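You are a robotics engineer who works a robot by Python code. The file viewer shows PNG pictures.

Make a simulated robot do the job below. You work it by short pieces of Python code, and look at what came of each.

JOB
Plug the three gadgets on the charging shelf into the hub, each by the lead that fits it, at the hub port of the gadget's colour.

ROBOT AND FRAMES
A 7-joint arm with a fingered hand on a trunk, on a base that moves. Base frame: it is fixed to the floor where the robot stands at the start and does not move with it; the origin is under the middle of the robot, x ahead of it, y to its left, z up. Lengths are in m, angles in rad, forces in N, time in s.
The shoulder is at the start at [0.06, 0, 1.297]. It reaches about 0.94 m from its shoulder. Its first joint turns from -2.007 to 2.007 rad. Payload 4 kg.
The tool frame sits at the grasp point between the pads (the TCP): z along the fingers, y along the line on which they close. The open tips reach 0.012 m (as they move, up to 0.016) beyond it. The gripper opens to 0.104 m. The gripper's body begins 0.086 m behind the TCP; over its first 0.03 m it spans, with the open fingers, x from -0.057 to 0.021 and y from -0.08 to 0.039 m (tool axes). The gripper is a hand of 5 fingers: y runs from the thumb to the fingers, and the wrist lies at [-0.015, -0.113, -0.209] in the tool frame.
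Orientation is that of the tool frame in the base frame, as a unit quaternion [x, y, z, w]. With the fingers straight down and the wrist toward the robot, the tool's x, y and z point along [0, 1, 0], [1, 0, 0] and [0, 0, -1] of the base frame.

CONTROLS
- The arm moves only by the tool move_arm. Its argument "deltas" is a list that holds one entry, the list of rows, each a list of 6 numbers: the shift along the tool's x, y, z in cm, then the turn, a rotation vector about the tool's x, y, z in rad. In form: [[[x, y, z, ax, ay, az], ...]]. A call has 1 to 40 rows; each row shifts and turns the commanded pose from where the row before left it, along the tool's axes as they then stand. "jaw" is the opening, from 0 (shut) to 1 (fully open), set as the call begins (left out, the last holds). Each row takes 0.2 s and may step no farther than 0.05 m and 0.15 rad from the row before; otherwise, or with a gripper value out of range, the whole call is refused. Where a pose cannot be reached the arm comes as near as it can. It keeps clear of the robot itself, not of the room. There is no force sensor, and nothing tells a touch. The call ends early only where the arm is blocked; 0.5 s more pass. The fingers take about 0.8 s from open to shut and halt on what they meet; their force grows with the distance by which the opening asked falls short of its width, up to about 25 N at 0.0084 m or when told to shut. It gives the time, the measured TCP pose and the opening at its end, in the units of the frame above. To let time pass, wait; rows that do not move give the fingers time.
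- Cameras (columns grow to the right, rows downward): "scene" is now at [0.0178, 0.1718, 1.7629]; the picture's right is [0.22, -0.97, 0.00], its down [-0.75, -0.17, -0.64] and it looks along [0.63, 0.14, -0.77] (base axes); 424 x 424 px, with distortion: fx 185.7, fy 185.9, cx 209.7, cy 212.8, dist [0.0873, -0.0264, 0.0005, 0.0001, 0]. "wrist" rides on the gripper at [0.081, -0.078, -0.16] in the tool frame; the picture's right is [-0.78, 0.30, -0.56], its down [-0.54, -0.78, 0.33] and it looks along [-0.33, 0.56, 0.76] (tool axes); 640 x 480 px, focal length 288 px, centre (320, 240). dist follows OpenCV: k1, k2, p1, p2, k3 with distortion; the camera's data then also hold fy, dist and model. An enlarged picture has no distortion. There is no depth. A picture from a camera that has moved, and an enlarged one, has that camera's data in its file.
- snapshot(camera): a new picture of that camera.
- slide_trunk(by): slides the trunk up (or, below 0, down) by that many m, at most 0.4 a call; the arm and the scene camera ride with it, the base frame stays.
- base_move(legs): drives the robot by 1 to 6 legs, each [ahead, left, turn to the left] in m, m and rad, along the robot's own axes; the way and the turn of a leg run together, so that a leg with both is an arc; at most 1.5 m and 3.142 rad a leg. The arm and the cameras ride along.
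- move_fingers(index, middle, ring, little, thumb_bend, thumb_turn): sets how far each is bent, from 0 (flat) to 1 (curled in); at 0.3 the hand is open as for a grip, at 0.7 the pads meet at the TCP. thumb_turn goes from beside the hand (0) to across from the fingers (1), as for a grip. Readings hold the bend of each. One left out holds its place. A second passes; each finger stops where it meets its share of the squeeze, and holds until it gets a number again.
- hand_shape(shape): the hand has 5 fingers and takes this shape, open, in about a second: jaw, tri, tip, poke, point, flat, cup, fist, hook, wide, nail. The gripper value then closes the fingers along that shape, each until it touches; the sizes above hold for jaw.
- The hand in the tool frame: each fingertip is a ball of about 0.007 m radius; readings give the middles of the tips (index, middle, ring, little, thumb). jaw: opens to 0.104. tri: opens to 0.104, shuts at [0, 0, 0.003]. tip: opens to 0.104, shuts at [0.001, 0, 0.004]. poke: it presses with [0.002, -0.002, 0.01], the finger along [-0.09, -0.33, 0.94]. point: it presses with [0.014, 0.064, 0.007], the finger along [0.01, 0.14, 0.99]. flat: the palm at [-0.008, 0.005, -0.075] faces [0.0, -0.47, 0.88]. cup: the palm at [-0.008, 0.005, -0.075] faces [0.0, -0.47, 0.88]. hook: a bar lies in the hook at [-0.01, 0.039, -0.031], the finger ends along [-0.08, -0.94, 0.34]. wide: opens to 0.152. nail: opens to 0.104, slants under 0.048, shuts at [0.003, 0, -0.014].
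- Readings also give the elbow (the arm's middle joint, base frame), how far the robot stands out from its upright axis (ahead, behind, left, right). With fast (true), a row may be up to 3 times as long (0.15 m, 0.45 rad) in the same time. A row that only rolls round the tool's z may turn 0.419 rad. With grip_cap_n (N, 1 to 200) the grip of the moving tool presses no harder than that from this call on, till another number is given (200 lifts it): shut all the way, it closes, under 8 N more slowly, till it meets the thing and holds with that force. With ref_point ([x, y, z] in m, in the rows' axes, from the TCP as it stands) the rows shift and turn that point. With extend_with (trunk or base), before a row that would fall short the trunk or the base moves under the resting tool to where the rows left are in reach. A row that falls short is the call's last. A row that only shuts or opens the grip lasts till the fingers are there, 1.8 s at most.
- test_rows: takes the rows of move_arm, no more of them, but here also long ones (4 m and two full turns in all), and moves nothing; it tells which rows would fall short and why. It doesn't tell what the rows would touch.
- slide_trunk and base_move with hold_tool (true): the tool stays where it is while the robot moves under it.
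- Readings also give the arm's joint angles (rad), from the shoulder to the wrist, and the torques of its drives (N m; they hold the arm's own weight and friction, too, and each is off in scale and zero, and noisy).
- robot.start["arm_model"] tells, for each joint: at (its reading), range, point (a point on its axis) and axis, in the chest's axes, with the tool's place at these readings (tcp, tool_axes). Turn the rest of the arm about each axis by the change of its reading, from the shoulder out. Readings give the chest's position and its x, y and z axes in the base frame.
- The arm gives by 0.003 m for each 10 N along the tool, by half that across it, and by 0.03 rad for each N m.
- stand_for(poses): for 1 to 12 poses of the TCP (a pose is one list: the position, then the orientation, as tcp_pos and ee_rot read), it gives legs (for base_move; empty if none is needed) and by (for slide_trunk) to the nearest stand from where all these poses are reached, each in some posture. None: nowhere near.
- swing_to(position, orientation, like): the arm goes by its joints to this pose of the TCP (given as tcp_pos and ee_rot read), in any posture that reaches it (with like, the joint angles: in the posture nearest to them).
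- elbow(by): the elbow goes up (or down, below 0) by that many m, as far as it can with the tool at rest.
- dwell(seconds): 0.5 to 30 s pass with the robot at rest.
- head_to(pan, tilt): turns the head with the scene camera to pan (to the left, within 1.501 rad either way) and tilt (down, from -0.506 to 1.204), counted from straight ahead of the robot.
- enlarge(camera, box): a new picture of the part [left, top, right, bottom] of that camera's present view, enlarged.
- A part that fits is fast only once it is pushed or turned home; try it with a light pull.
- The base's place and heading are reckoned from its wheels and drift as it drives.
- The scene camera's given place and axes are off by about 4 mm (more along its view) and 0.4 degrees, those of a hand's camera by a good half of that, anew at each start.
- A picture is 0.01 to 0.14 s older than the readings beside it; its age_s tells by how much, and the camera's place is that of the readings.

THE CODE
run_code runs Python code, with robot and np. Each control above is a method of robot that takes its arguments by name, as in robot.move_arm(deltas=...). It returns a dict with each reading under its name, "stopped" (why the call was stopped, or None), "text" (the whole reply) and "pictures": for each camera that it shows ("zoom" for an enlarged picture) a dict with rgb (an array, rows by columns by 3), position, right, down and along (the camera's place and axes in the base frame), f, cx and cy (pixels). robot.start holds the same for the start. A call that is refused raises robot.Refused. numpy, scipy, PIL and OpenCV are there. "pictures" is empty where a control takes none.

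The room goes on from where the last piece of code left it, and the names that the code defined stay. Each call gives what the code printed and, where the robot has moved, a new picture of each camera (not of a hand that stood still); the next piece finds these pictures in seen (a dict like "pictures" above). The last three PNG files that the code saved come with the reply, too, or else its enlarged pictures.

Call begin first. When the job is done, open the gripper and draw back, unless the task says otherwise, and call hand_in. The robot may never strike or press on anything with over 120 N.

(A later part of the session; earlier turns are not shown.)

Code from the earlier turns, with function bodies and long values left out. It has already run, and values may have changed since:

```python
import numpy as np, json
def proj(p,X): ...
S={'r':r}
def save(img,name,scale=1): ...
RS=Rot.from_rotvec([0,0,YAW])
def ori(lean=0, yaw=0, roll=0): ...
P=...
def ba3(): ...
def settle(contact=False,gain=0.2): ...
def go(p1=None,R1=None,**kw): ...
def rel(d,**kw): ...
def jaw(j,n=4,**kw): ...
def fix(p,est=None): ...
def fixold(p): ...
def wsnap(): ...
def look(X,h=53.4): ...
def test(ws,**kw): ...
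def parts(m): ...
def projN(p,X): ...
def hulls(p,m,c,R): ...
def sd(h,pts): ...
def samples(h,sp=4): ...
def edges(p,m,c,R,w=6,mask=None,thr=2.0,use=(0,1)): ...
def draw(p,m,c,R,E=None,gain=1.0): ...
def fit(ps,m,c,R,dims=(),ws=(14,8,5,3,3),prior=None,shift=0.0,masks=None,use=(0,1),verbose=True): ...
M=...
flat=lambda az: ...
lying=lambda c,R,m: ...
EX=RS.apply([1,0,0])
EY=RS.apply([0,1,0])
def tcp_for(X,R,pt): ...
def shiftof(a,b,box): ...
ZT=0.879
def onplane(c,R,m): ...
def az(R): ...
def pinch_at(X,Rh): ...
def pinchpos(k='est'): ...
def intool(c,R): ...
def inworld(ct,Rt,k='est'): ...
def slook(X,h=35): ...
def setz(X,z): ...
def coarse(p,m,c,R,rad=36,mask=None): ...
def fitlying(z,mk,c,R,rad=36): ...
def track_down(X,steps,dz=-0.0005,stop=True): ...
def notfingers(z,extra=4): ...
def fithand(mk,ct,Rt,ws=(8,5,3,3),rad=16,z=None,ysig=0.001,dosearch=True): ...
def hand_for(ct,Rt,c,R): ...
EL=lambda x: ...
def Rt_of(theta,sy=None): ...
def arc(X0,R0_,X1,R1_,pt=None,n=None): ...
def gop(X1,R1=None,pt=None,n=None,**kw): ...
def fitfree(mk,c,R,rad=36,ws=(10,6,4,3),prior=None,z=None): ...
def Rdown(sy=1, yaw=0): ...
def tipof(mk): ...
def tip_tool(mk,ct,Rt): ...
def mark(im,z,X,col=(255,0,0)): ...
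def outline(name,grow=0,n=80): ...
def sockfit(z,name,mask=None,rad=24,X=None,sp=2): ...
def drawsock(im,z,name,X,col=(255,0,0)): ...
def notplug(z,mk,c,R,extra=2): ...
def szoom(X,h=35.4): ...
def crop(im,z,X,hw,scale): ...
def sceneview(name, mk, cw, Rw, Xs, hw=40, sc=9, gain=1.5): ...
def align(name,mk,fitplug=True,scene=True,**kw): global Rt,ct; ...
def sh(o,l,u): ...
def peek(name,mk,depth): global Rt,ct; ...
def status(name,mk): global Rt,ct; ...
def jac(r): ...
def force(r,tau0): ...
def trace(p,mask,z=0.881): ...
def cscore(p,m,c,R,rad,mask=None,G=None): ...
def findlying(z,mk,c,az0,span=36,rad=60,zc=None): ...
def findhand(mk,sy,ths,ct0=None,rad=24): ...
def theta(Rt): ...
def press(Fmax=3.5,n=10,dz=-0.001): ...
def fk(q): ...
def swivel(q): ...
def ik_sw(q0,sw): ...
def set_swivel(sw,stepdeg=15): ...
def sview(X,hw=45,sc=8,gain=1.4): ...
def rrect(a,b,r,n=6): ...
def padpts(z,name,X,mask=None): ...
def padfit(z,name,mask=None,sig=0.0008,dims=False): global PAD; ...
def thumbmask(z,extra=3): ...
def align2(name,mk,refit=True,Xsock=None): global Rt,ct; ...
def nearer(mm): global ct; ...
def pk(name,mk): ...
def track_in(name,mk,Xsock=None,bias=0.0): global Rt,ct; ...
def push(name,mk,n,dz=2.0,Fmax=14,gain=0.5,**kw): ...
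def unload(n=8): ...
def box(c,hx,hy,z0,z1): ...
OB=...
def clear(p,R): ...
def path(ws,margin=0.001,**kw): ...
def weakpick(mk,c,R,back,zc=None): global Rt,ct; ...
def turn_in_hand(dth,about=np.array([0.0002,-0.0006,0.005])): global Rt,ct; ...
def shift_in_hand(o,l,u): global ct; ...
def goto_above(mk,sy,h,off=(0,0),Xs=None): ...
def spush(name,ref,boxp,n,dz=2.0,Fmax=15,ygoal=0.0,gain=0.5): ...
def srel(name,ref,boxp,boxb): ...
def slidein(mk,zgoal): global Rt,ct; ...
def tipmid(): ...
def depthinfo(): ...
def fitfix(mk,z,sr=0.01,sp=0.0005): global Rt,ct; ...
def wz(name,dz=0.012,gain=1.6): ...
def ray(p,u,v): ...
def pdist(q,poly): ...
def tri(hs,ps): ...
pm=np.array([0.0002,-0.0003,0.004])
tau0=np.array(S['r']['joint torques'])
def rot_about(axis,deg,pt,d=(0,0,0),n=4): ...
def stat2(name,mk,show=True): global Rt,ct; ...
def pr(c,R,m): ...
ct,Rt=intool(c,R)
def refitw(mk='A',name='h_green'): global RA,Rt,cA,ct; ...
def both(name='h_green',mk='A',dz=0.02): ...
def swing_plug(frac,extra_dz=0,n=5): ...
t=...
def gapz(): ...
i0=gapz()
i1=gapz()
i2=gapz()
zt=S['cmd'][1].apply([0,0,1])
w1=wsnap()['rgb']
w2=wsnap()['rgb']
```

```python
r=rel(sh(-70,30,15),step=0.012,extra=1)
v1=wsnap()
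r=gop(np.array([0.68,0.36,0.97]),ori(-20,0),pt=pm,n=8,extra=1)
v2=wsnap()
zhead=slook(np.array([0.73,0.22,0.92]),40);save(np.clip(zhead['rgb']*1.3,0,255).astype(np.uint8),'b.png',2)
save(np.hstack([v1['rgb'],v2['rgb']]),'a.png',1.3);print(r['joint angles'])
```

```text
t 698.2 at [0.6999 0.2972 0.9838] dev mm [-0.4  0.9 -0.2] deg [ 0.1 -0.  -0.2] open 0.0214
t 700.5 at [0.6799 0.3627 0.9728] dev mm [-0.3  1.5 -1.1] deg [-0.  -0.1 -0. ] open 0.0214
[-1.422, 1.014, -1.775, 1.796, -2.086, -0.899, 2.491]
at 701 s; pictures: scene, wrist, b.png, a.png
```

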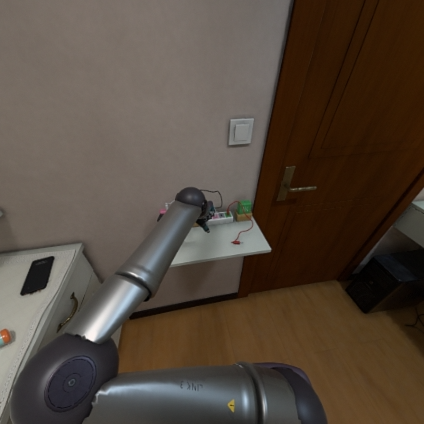

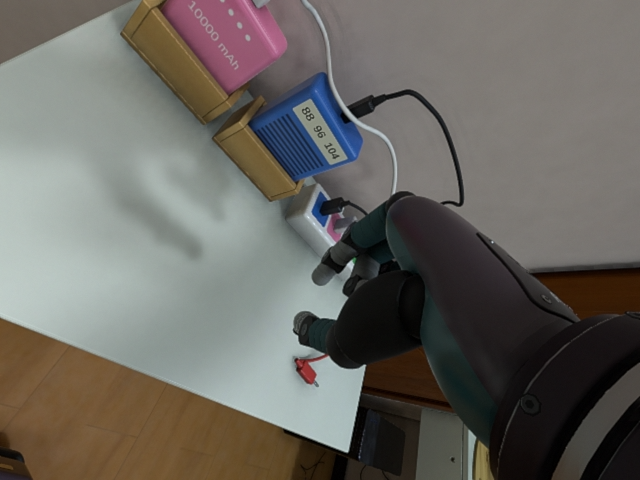

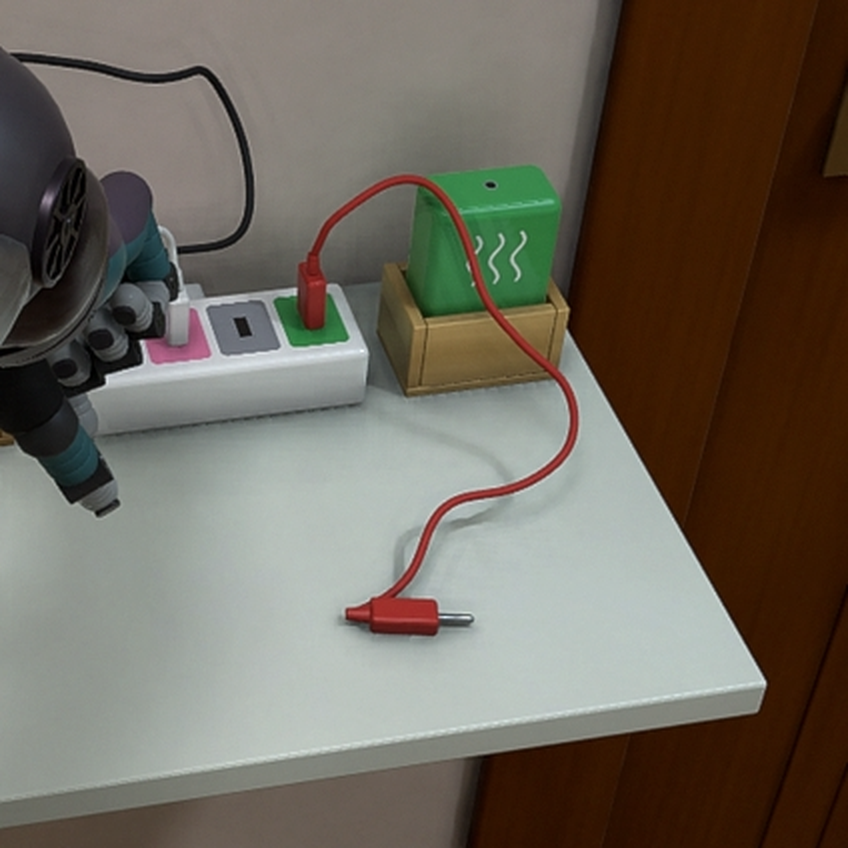

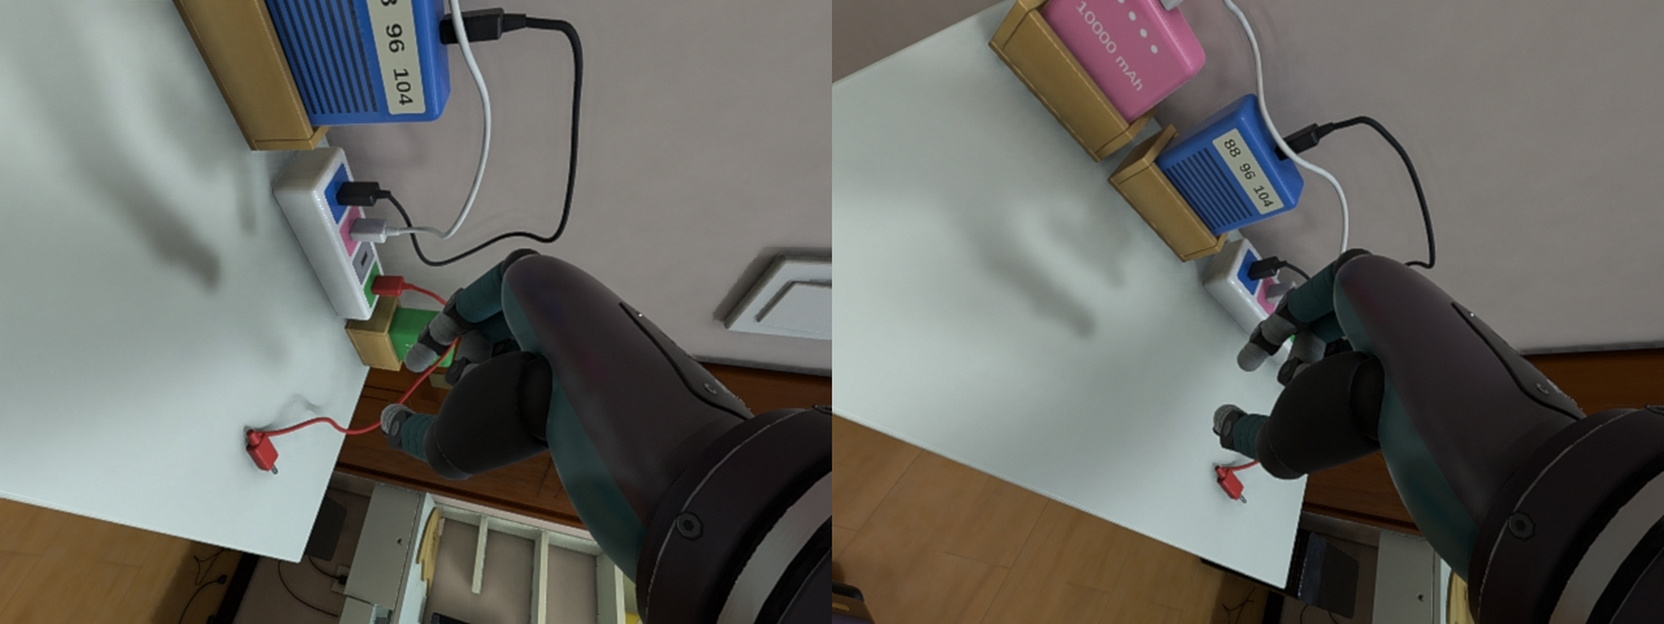

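```python
d=ray(zhead,404/2,616/2);c0=zhead['position']+d*(ZT+0.0045-zhead['position'][2])/d[2];print(c0,M['rP'])
r=gop(np.array([c0[0]-0.005,c0[1]-0.01,0.945]),ori(0,0),pt=pm,n=10,extra=1);print(r['joint angles'])
z=look(c0);c,R,im=findlying(z,'rP',c0,-92,span=20,rad=40)
print(c,az(R));save(im,'a.png',1.5)
```

```text
[0.6639 0.2417 0.8835] {'L': 0.026, 'W': 0.013, 'T': 0.009, 'd': 0.0035, 'bl': 0.014, 'r': 0.0019, 'ch': 0.0008, 'cl': 0.0016}
t 703.1 at [0.6578 0.2314 0.9503] dev mm [-1.3 -0.1  1.3] deg [-0.   0.   0.1] open 0.0214
[-1.04, 0.604, -1.59, 1.939, -1.906, -0.902, 2.028]
fit c [0.6657 0.2418 0.883 ] axis [-0.1744 -0.9847 -0.0041] wdir [ 0.9847 -0.1744  0.001 ] {} rms 0.19 n 173
az -100.0
[0.6657 0.2418 0.883 ] -100.04335680032453
at 703 s; pictures: scene, wrist, a.png
```

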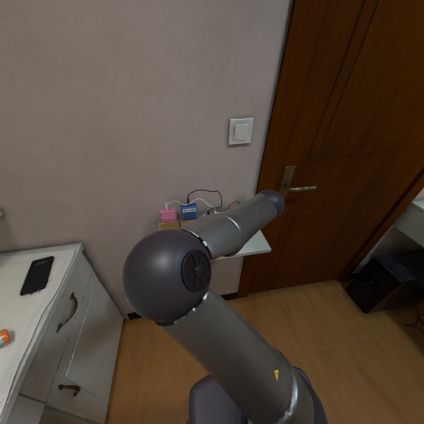

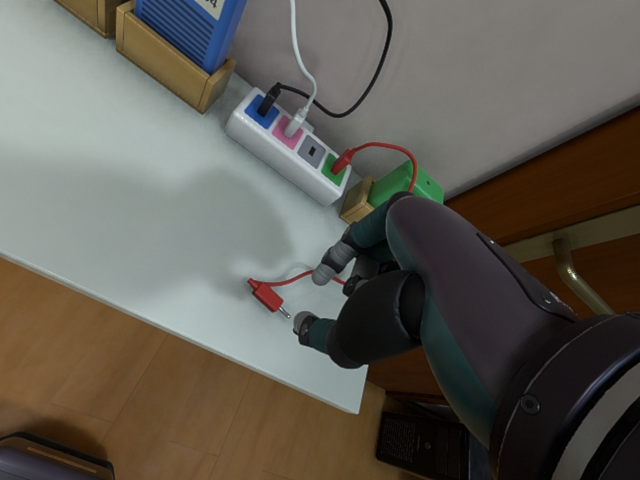

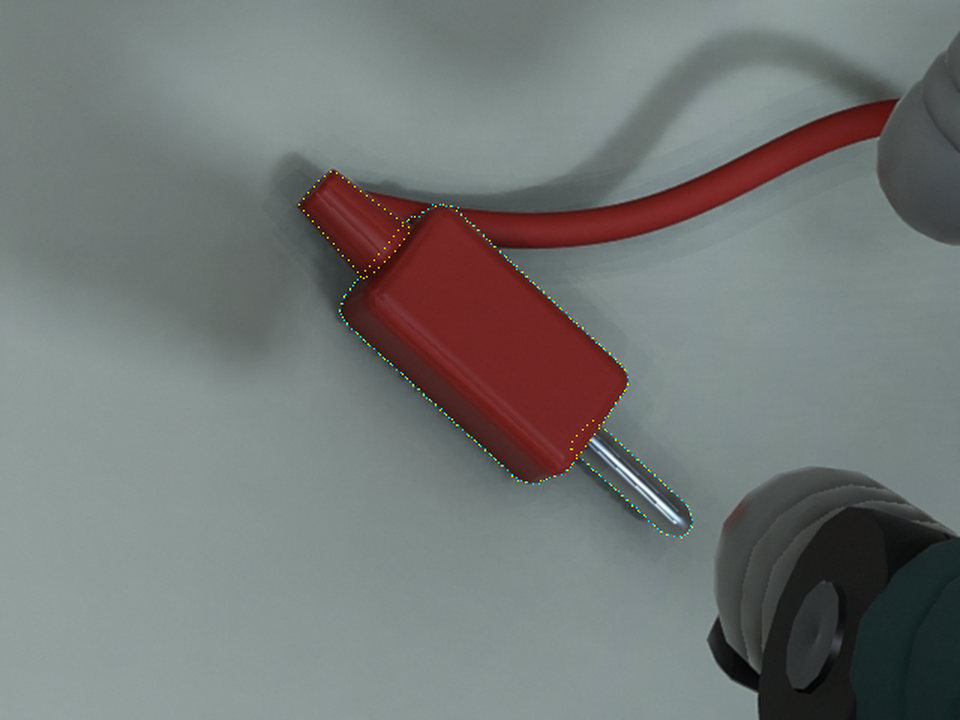

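```python
poly=np.array([(330,190),(370,203),(450,225),(540,232),(620,222),(700,195),(780,155),(860,120),(900,112)])/1.5
for u,v in [(380,603),(400,588),(413,570),(423,545),(432,520)]:
    d=ray(zhead,u/2,v/2);best=None
    for zz_ in np.arange(ZT,ZT+0.04,0.0003):
        X=zhead['position']+np.array([0.0018,0,0])+d*(zz_-zhead['position'][2])/d[2];e=pdist(np.array(proj(z,X)),poly)
        if best is None or e<best[0]: best=(e,X)
    print((R.inv().apply(best[1]-c)*1000).round(1),round(best[0],1))
# flat-on-shelf alternative
for u,v in poly:
    d=ray(z,u,v);X=z['position']+d*(ZT+0.003-z['position'][2])/d[2];print('flat',(R.inv().apply(X-c)*1000).round(1))
```

```text
[-8.4  8.1 -1.6] 0.3
[-0.6 14.4  0.5] 0.1
[ 4.4 20.5  4.4] 0.1
[ 8.1 27.8 11. ] 0.1
[11.3 34.5 18.2] 0.1
flat [-20.7   1.2  -1.1]
flat [-17.    3.   -1.1]
flat [-9.7  6.9 -1. ]
flat [-2.3 12.8 -1. ]
flat [ 3.5 19.5 -1. ]
flat [ 8.5 28.  -1. ]
flat [12.9 38.  -1. ]
flat [17.8 48.1 -1. ]
flat [21.  52.4 -1. ]
at 703 s; pictures: none, as the robot has not moved
```

```python
r=jaw(0.17,4);print(r['fingertips'][0],r['fingertips'][4])
ims=weakpick('rP',c,R,-0.009)
save(np.hstack(ims),'a.png',1.2)
```

```text
[0.0002, 0.0146, 0.0042] [-0.001, -0.0155, 0.0023]
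fit c [0.6666 0.2408 0.8825] axis [-0.1773 -0.9842 -0.0011] wdir [ 0.9842 -0.1773  0.0012] {} rms 0.28 n 192
az -100.2
t 707.5 at [0.6642 0.2305 0.8915] dev mm [-0.6 -0.5 -0.6] deg [-0.   0.2  0. ] open 0.0182
fit c [0.6662 0.2414 0.8824] axis [-0.1724 -0.985  -0.0032] wdir [ 0.985  -0.1724 -0.0005] {} rms 0.29 n 201
az -99.9
[0.0111 0.0001 0.0091]
at 707 s; pictures: scene, wrist, a.png
```

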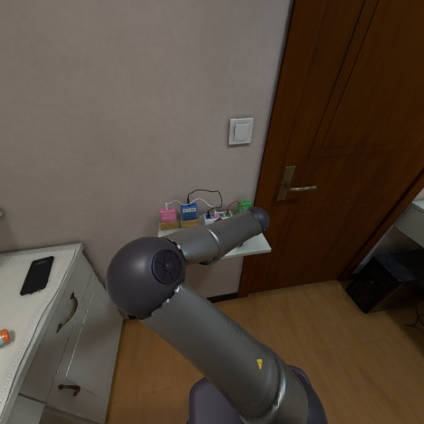

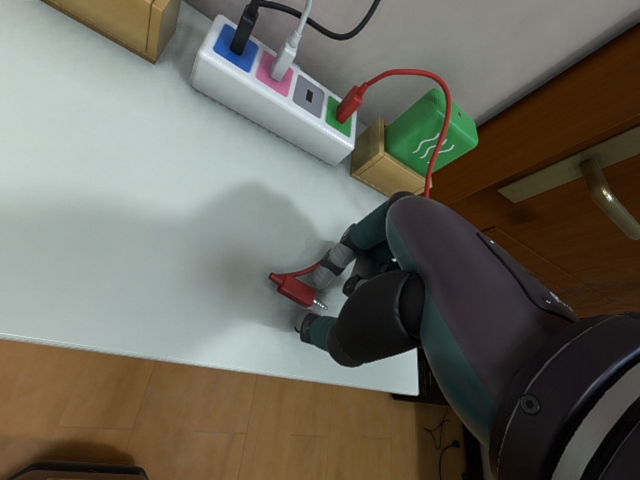

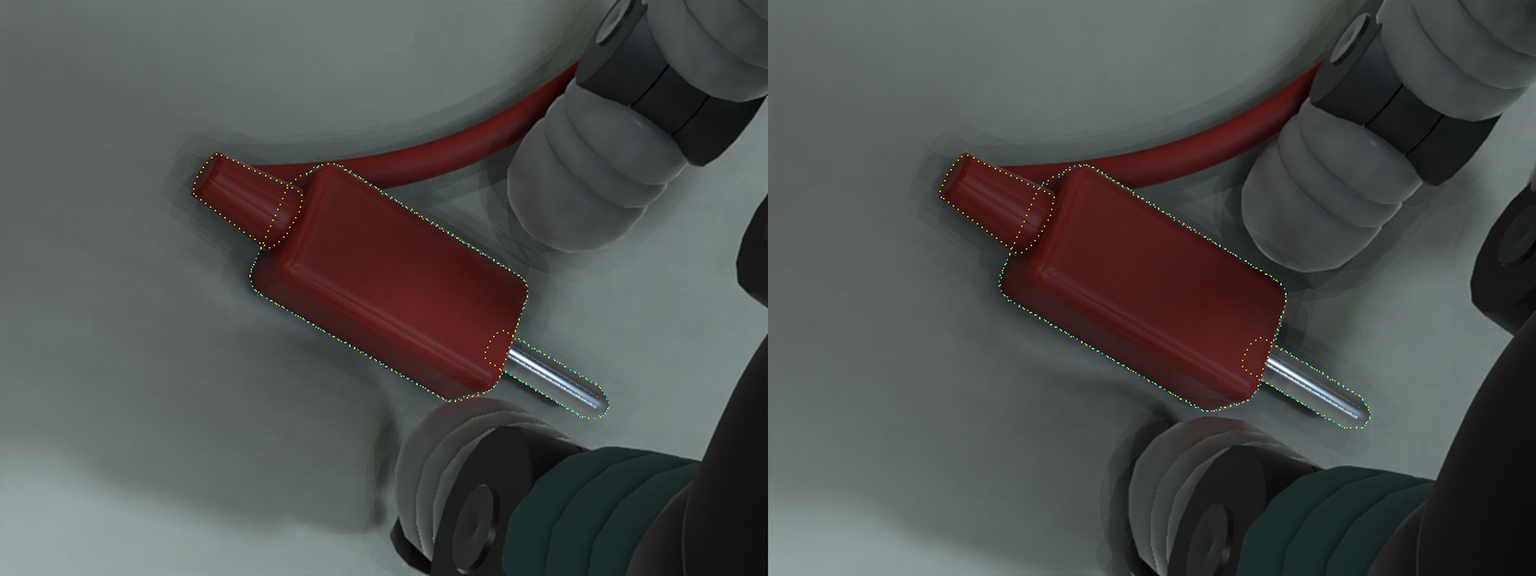

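```python
c,R=inworld(ct,Rt);a=R.apply([1,0,0])
r=rel(-a*0.012+[0,0,0.0012],step=0.002,extra=1,contact=True)
z=look(c);c,R,im=findlying(z,'rP',c,az(R),span=20,rad=60);ct,Rt=intool(c,R);depthinfo();save(im,'a.png',1.5)
```

```text
t 709.4 at [0.6669 0.2427 0.8937] dev mm [ 0.  -0.1  0.4] deg [ 0.   0.2 -0. ] open 0.0182
fit c [0.666  0.2457 0.8826] axis [-0.0987 -0.9951  0.0027] wdir [ 0.9951 -0.0987  0.0035] {} rms 0.3 n 178
az -95.7
  pinch in plug (along, across, up) mm [2.7 0.1 7.5] ball z 11.1 plug z 3.6
at 709 s; pictures: scene, wrist, a.png
```

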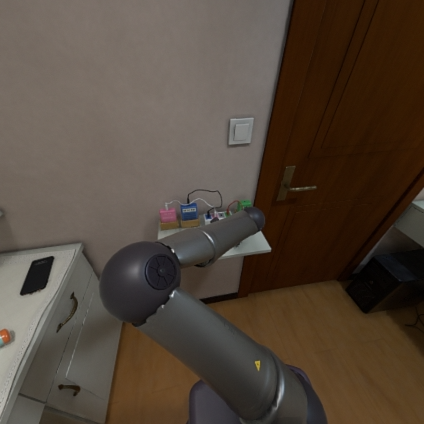

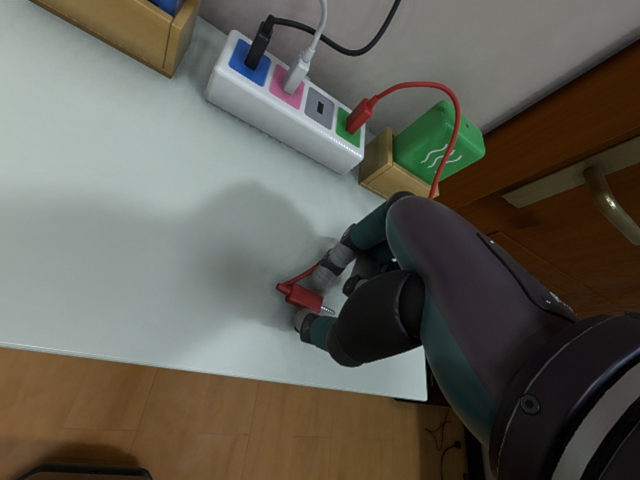

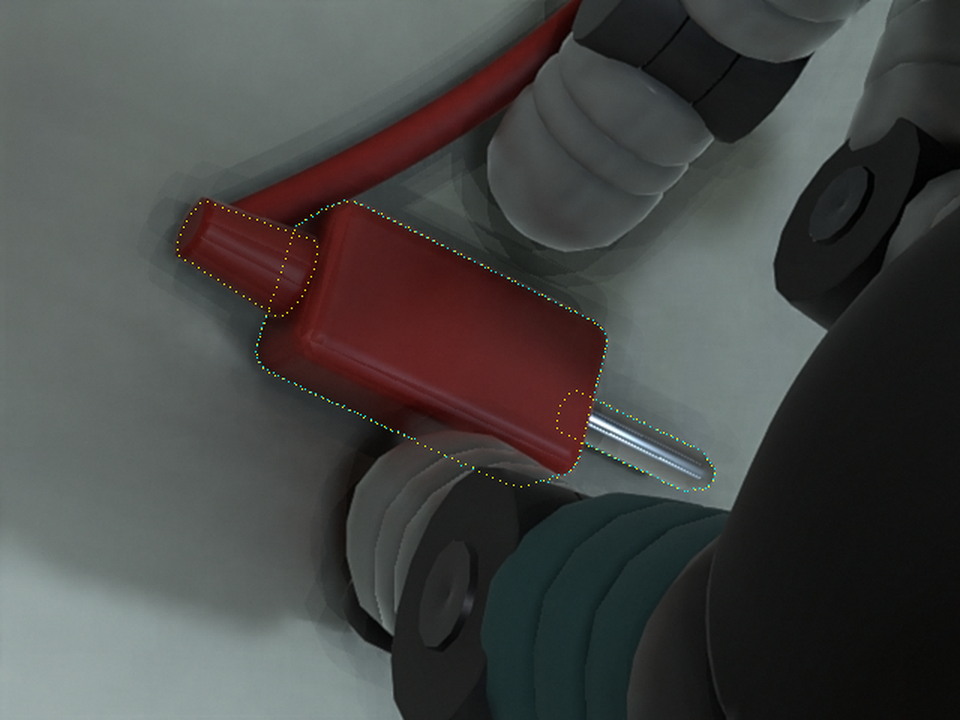

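```python
a=R.apply([1,0,0])
r=rel(-a*0.008,step=0.002,extra=1,contact=True)
r=rel([0,0,-0.0012],step=0.001,extra=1,contact=True)
z=look(c);c,R,im=findlying(z,'rP',c,az(R),span=20,rad=60);ct,Rt=intool(c,R);depthinfo();save(im,'a.png',1.5)
```

```text
t 710.6 at [0.6668 0.2514 0.894 ] dev mm [-0.9  0.6  0.7] deg [ 0.   0.2 -0. ] open 0.0182
t 711.3 at [0.6667 0.2509 0.8918] dev mm [-0.9  0.1 -0.3] deg [0.  0.2 0. ] open 0.0182
fit c [0.6665 0.2547 0.8821] axis [-0.0977 -0.9952  0.0026] wdir [ 0.9952 -0.0977  0.0026] {} rms 0.31 n 183
az -95.6
  pinch in plug (along, across, up) mm [ 3.6 -0.5  6.1] ball z 9.2 plug z 3.1
at 711 s; pictures: scene, wrist, a.png
```

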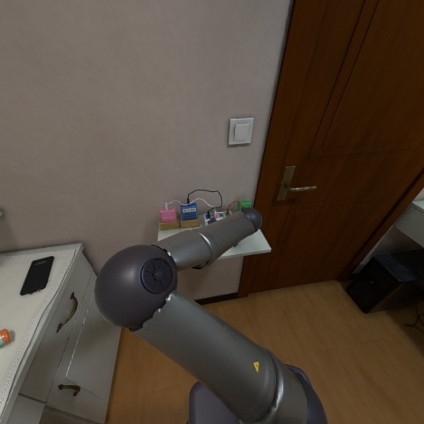

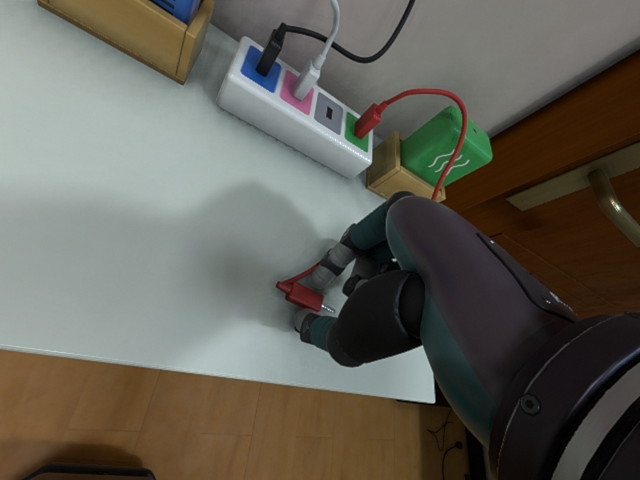

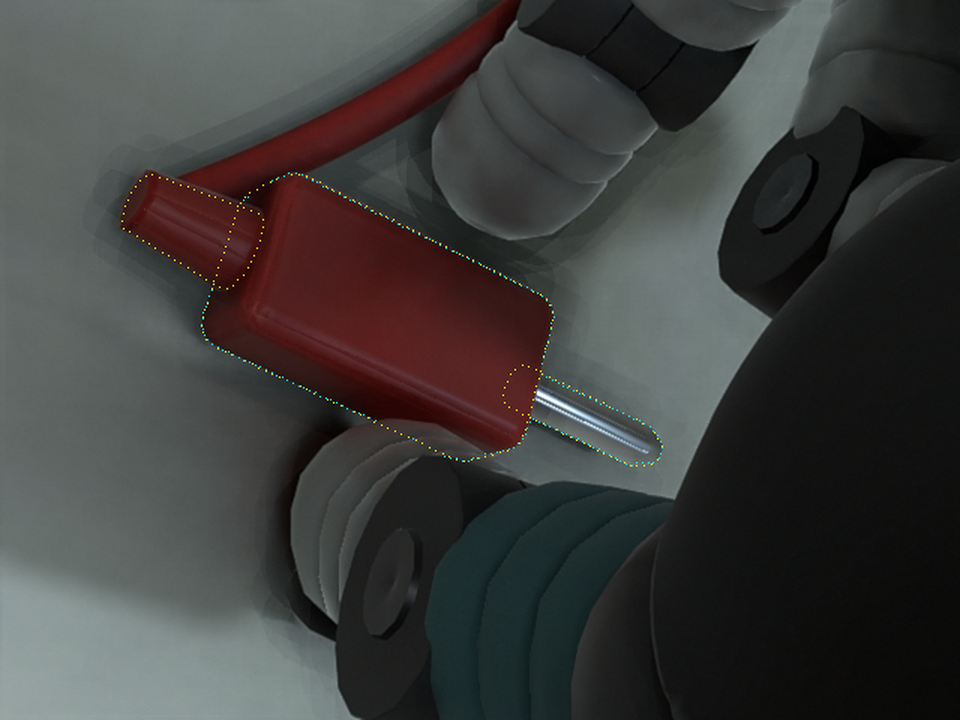

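```python
r=jaw(0.0,6,grip_cap_n=4);print(r['fingertips'][0],r['fingertips'][4])
r=rel([0,0,0.008],step=0.003,extra=1,contact=True)
ct,Rt,im=fithand('rP',ct,Rt,ws=(10,6,4,3),rad=16);depthinfo()
Xp=np.array([0.652,0.155,ZT+0.017]);Rh=ori(0,-45)
cp,cR=S['cmd'];test(arc(cp+cR.apply(pm),cR,Xp,Rh,pm,6)+arc(Xp,Rh,np.array([0.626,0.116,ZT+0.006]),ori(-38,-45),pm,4))
print(ori(-38,-45).as_matrix().round(2))
save(im,'a.png',1.5)
```

```text
[0.0012, 0.011, 0.0052] [0.0003, -0.0116, 0.0038]
t 714.0 at [0.6677 0.2509 0.9005] dev mm [0.  0.1 0.4] deg [0.  0.2 0. ] open 0.002
in tool mm [ 4.   0.4 12.4] theta -93.2 yskew 1.9 roll 3.3
  pinch in plug (along, across, up) mm [ 3.7 -1.3  7.6] ball z 17.0 plug z 9.1
every row is in reach
fingertips at the last pose, as now bent (base frame): [[0.633, 0.109, 0.884], [0.643, 0.14, 0.937], [0.635, 0.136, 0.953], [0.63, 0.132, 0.964], [0.616, 0.124, 0.885]]
[[ 0.52  0.75 -0.41]
 [ 0.59 -0.66 -0.46]
 [-0.62 -0.   -0.79]]
at 714 s; pictures: scene, wrist, a.png
```

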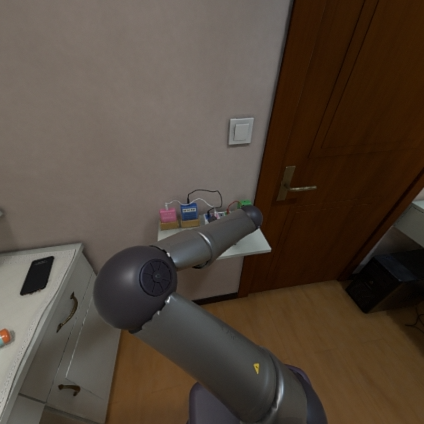

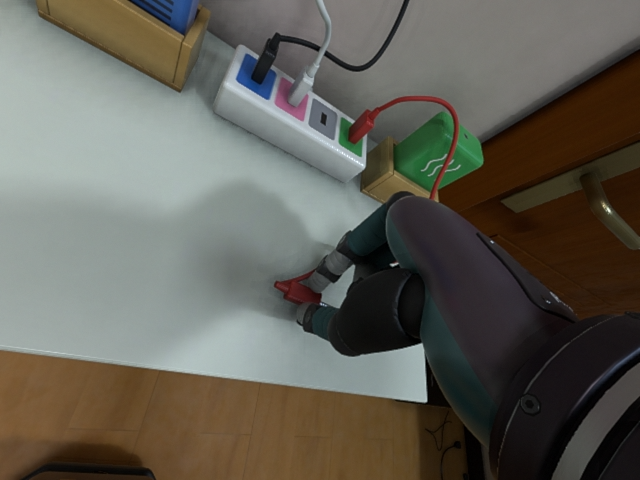

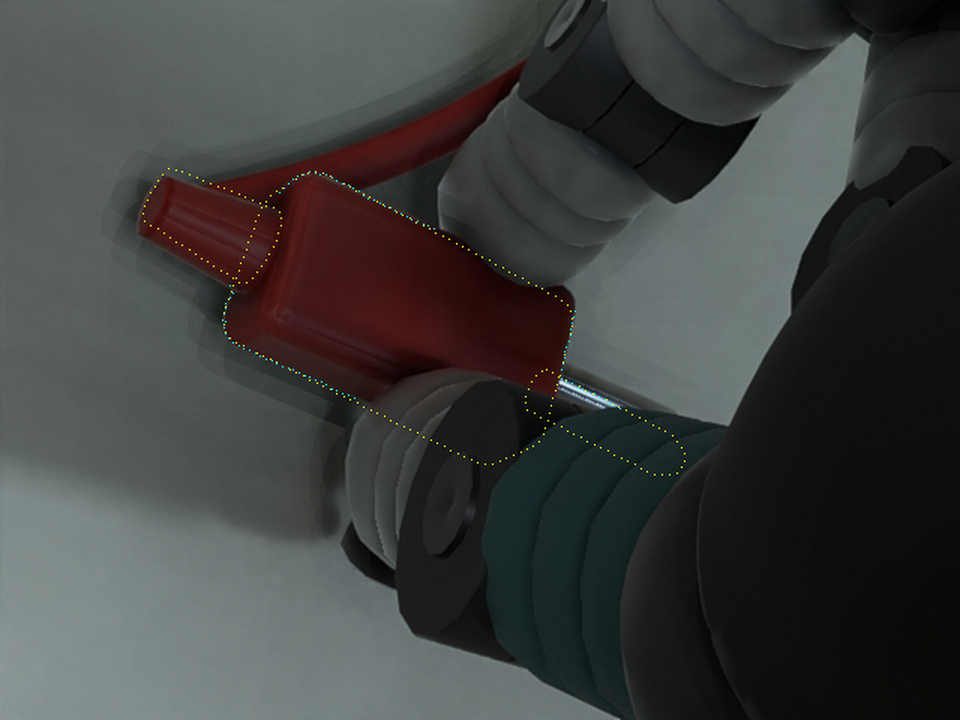

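```python
Xp=np.array([0.654,0.158,ZT+0.015])
r=gop(Xp,Rh,pt=pm,n=16,extra=1,contact=True);print(r['joint angles'],r['fingertips'][0],r['fingertips'][4])
ct,Rt,im=fithand('rP',ct,Rt,ws=(10,6,4,3),rad=16);depthinfo();save(im,'a.png',1.5)
```

```text
t 717.6 at [0.653  0.1583 0.8981] dev mm [-1.1  0.7  0.1] deg [-0.   0.1  0.4] open 0.002
[-0.969, 0.984, -1.646, 1.981, -1.916, -0.792, 2.768] [0.0012, 0.011, 0.0052] [0.0003, -0.0116, 0.0038]
in tool mm [ 5.  -0.1 10.6] theta -90.8 yskew 6.8 roll -4.6
  pinch in plug (along, across, up) mm [ 4.2 -0.2  6. ] ball z 14.6 plug z 8.5
at 718 s; pictures: scene, wrist, a.png
```

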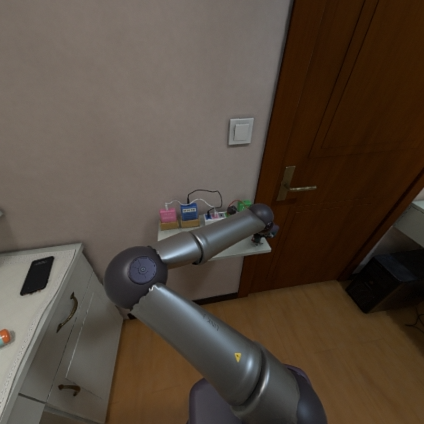

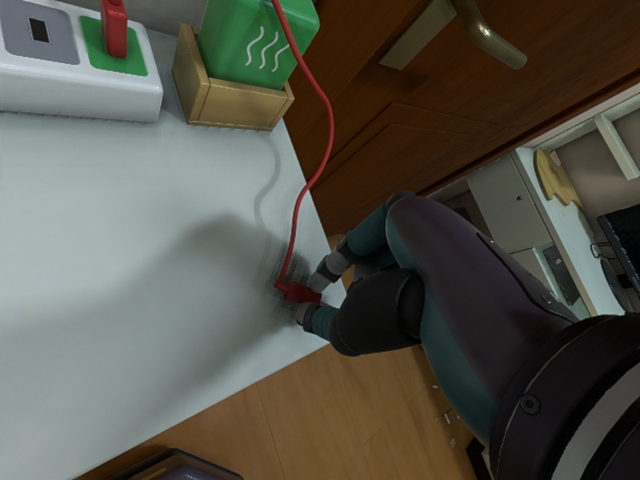

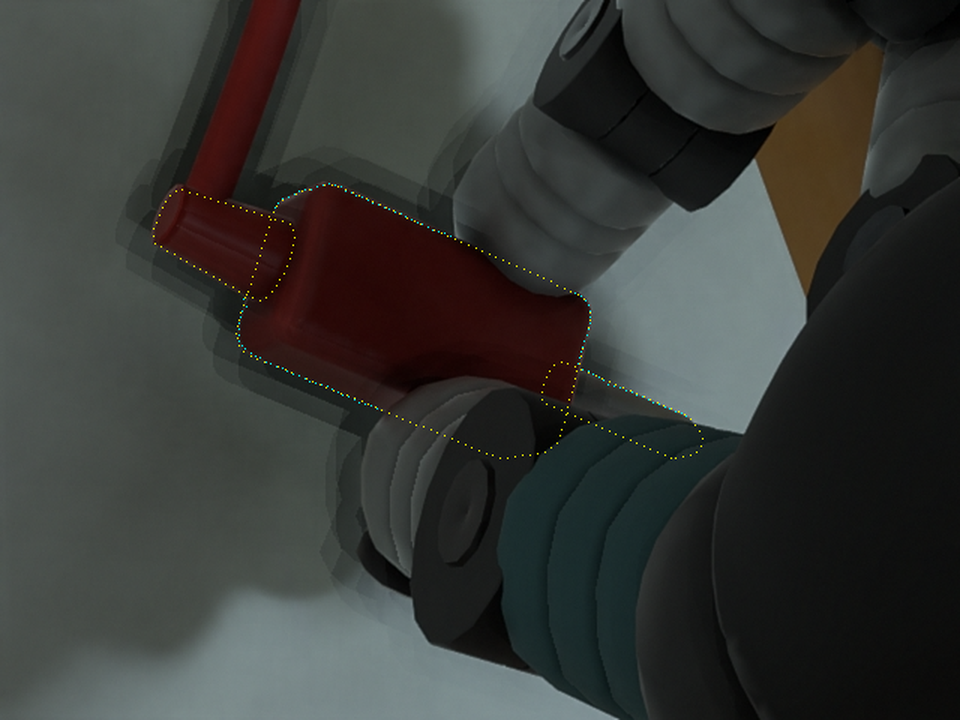

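```python
r=rel([0,0,-0.0045],step=0.002,extra=1,contact=True)
r=jaw(0.18,6)
c,R=inworld(ct,Rt);c[2]=ZT+0.0045
z=look(c);c,R,im=findlying(z,'rP',c,az(R),span=20,rad=40);ct,Rt=intool(c,R);depthinfo()
a=R.apply([1,0,0]);Rh=ori(0,(az(R)-3.4)%180-90)
r=rel([0,0,0.002],step=0.002,contact=True)
r=gop(setz(c-a*0.0035,ZT+0.012),Rh,pt=pm,n=4,extra=1,contact=True)
r=gop(setz(c-a*0.0035,ZT+0.009),Rh,pt=pm,n=2,extra=1,contact=True)
z=look(c);c,R,im2=findlying(z,'rP',c,az(R),span=8,rad=20);ct,Rt=intool(c,R);depthinfo()
save(np.hstack([im,im2]),'a.png',1.2);wv=wsnap()
```

```text
t 718.5 at [0.6538 0.1579 0.8943] dev mm [-0.3  0.2  0.8] deg [-0.2  0.2  0.4] open 0.002
fit c [0.6565 0.1611 0.8825] axis [-0.5776 -0.8163  0.0027] wdir [ 0.8163 -0.5775  0.0052] {} rms 0.31 n 190
az -125.3
  pinch in plug (along, across, up) mm [ 4.1 -0.7  8.2] ball z 11.7 plug z 3.5
t 721.3 at [0.6542 0.1571 0.896 ] dev mm [ 0.1 -0.5  0.5] deg [-0.2  0.1  0.3] open 0.0179
t 722.7 at [0.6583 0.1646 0.8962] dev mm [-0.3  1.   1.2] deg [-0.2  0.   0.1] open 0.0179
t 723.4 at [0.6581 0.1644 0.8937] dev mm [-0.6  0.8  1.7] deg [-0.2  0.1  0.2] open 0.0179
fit c [0.6558 0.1614 0.8829] axis [-0.5774 -0.8164  0.0005] wdir [ 0.8164 -0.5774  0.0009] {} rms 0.31 n 157
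az -125.3
  pinch in plug (along, across, up) mm [-3.8 -0.2  7.2] ball z 11.1 plug z 3.9
at 723 s; pictures: scene, wrist, a.png
```

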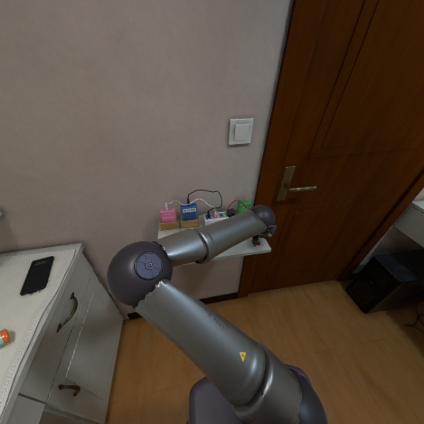

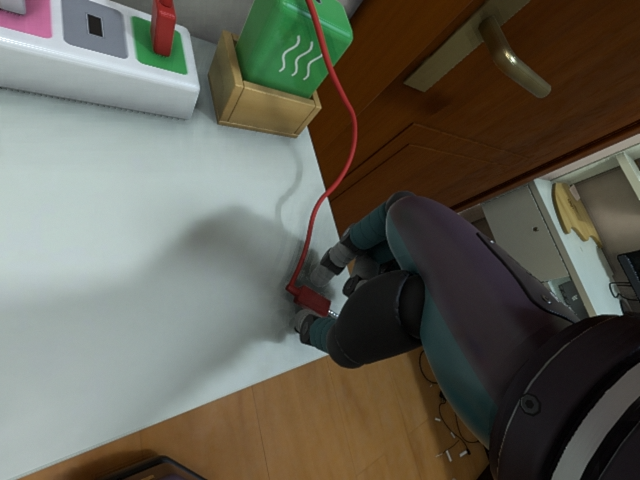

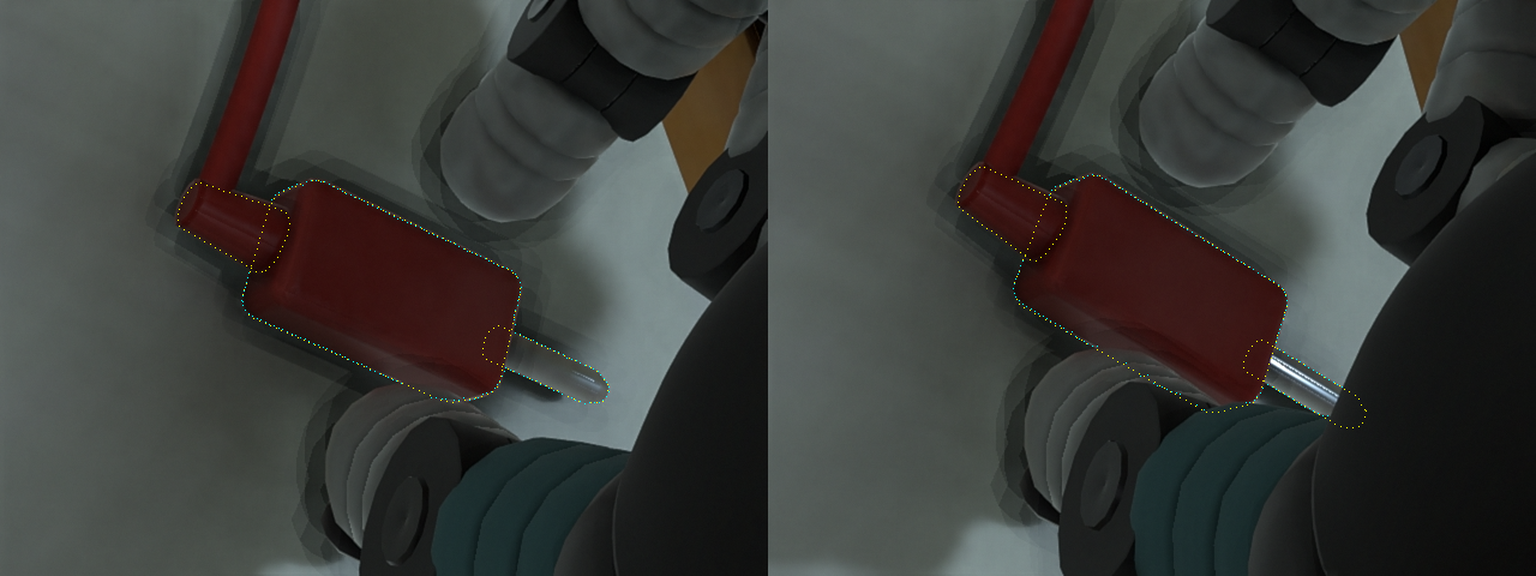

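```python
im=wv['rgb'].astype(float);f=(im[...,0]-im[...,2])/(im.sum(2)+30)
def onplane(p,u,v,zz):
    d=ray(p,u,v);return p['position']+d*(zz-p['position'][2])/d[2]
fr=[];ri=[]
for u in range(180,320,10):
    v0=int(470+(u-30)*(357-470)/295);col=f[v0-10:v0+11,u];th=(col[:4].mean()+col[-4:].mean())/2;k=np.argmax(col>th);v=v0-10+k-1+(th-col[k-1])/(col[k]-col[k-1]);fr.append(onplane(wv,u,v,ZT-0.0005))
for v in list(range(140,180,6))+list(range(205,235,5)):
    u0=int(308+(v-130)*27/105);row=f[v,u0-7:u0+8];th=(row[:3].mean()+row[-3:].mean())/2;k=np.argmax(row>th);u=u0-7+k-1+(th-row[k-1])/(row[k]-row[k-1]);ri.append(onplane(wv,u,v,ZT-0.0005))
fr=RS.inv().apply(np.array(fr));ri=RS.inv().apply(np.array(ri));print(fr[:,0].round(4),fr[:,1].round(3));print(ri[:,1].round(4),ri[:,0].round(3))
CN=RS.apply([np.median(fr[:,0]),np.median(ri[:,1]),ZT]);print(CN)
```

```text
[0.6264 0.6264 0.6264 0.6265 0.6264 0.6266 0.6265 0.6266 0.6267 0.6266 0.6266 0.6267 0.6267 0.6266] [0.212 0.208 0.203 0.198 0.192 0.187 0.181 0.175 0.169 0.162 0.156 0.148 0.141 0.133]
[0.0771 0.0769 0.0768 0.0767 0.0768 0.0767 0.0766 0.0765 0.0768 0.0766 0.0767 0.0768 0.0767] [0.807 0.801 0.794 0.788 0.782 0.776 0.77  0.741 0.737 0.732 0.727 0.723 0.718]
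[0.6209 0.1137 0.879 ]
at 723 s; pictures: none, as the robot has not moved
```

```python
r=rel([0,0,-0.0008],step=0.001,extra=1,contact=True)
r=jaw(0.0,6,grip_cap_n=4);print(r['fingertips'][0],r['fingertips'][4])
r=rel([0,0,0.005],step=0.002,extra=1,contact=True)
ct,Rt,im=fithand('rP',ct,Rt,ws=(10,6,4,3),rad=16);depthinfo()
dg=(EX+EY)/np.sqrt(2);Xc=CN+dg*0.004
r=gop(setz(Xc,ZT+0.0135),ori(0,-42),pt=pm,n=10,extra=1,contact=True)
ct,Rt,im2=fithand('rP',ct,Rt,ws=(10,6,4,3),rad=16);depthinfo();print(r['joint angles'])
save(np.hstack([im,im2]),'a.png',1.2)
zz=slook(Xc,18);save(draw(zz,M['rP'],*inworld(ct,Rt),gain=1.4),'b.png',2)
```

```text
t 723.9 at [0.6575 0.1645 0.8926] dev mm [-1.2  0.9  1.4] deg [-0.2  0.1  0.2] open 0.0179
[0.0008, 0.0092, 0.0047] [-0.0006, -0.0141, 0.0037]
t 726.7 at [0.6592 0.1643 0.8966] dev mm [0.6 0.7 0.4] deg [-0.2 -0.   0.2] open 0.0085
in tool mm [-2.6 -1.3  8.2] theta -86.8 yskew 1.5 roll -3.8
  pinch in plug (along, across, up) mm [-2.9 -0.8  3.9] ball z 13.4 plug z 9.3
t 729.3 at [0.623  0.1165 0.8967] dev mm [-0.7  0.1  0.2] deg [-0.   0.2 -0.2] open 0.0085
in tool mm [-2.4 -1.5  7.8] theta -86.6 yskew 1.4 roll -1.1
  pinch in plug (along, across, up) mm [-2.7 -0.8  3.4] ball z 13.5 plug z 9.9
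[-0.888, 0.866, -1.63, 2.054, -1.866, -0.74, 2.519]
at 729 s; pictures: scene, wrist, a.png, b.png
```

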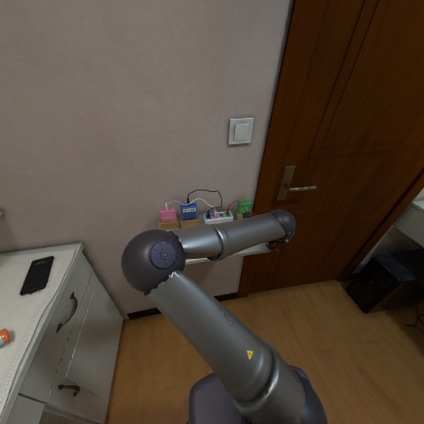

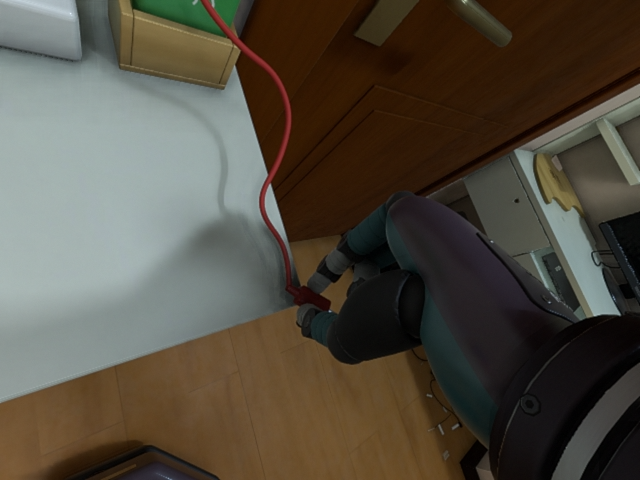

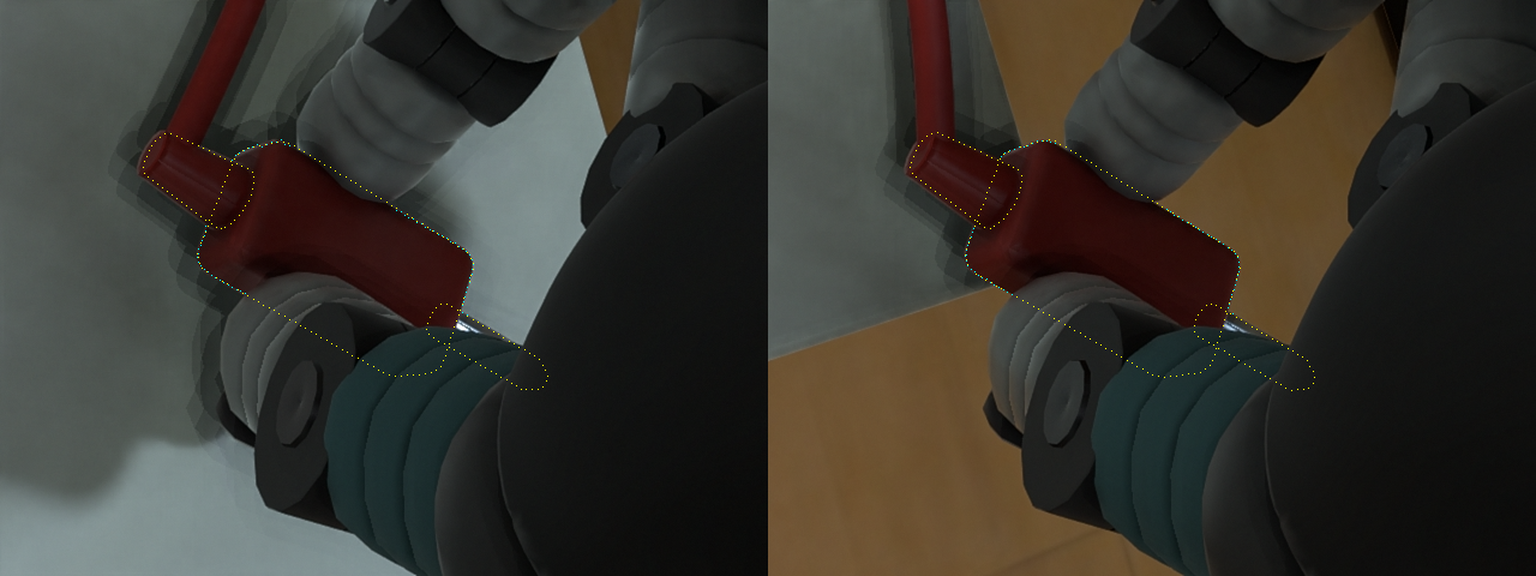

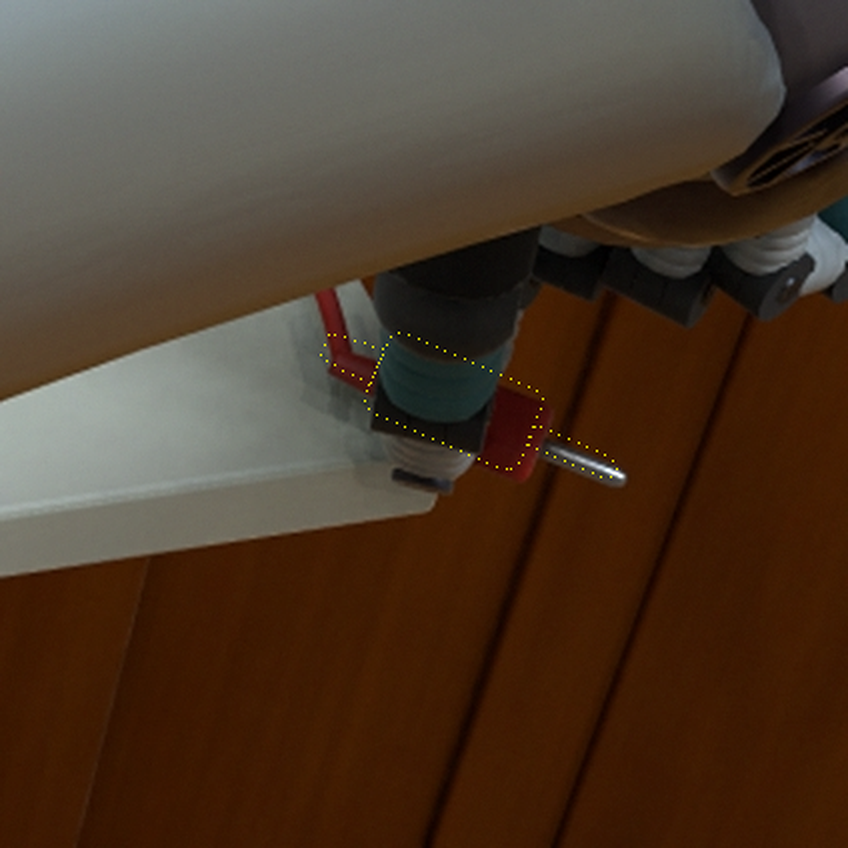

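```python
ty=S['cmd'][1].apply([0,1,0])
r=rel(ty*0.0013+dg*0.0005+[0,0,-0.004],step=0.002,extra=1,contact=True)
r=jaw(0.0,4,grip_cap_n=1);print(r['fingertips'][0],r['fingertips'][4])
ims=[]
for k in range(4):
    zb=(S['meas'][0]+S['meas'][1].apply(tipmid()))[2]-ZT
    if zb<0.0046: break
    r=rel([0,0,-min(0.002,zb-0.004)],step=0.001,extra=1,contact=True)
    ct,Rt,im=fithand('rP',ct,Rt,ws=(10,6,4,3),rad=20);depthinfo();ims.append(im)
    if S['dev'][2]>0.0025: break
print(r['fingertips'][0],r['fingertips'][4])
save(np.hstack([ims[0],ims[-1]]),'a.png',1.2)
zz=slook(Xc,18);save(draw(zz,M['rP'],*inworld(ct,Rt),gain=1.4),'b.png',2)
```

```text
t 730.2 at [0.6248 0.1157 0.8922] dev mm [-0.3 -0.2 -0.3] deg [-0.   0.3 -0.2] open 0.0085
[0.0011, 0.0105, 0.0053] [0.0011, -0.0143, 0.0038]
t 732.4 at [0.6251 0.1162 0.8923] dev mm [0.1 0.3 1.8] deg [-0.1  0.2 -0.2] open 0.007
in tool mm [-2.2 -1.4  7.7] theta -88.2 yskew -1.5 roll 0.3
  pinch in plug (along, across, up) mm [-3.4 -0.7  3.1] ball z 8.8 plug z 5.6
t 733.3 at [0.624  0.1156 0.8913] dev mm [-1.  -0.4  2.8] deg [-0.1  0.2 -0.2] open 0.007
in tool mm [-1.9 -1.4  5.8] theta -88.2 yskew -1.4 roll 0.5
  pinch in plug (along, across, up) mm [-3.1 -0.6  1.1] ball z 7.7 plug z 6.5
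[0.0011, 0.0105, 0.0053] [0.0011, -0.0143, 0.0038]
at 733 s; pictures: scene, wrist, a.png, b.png
```

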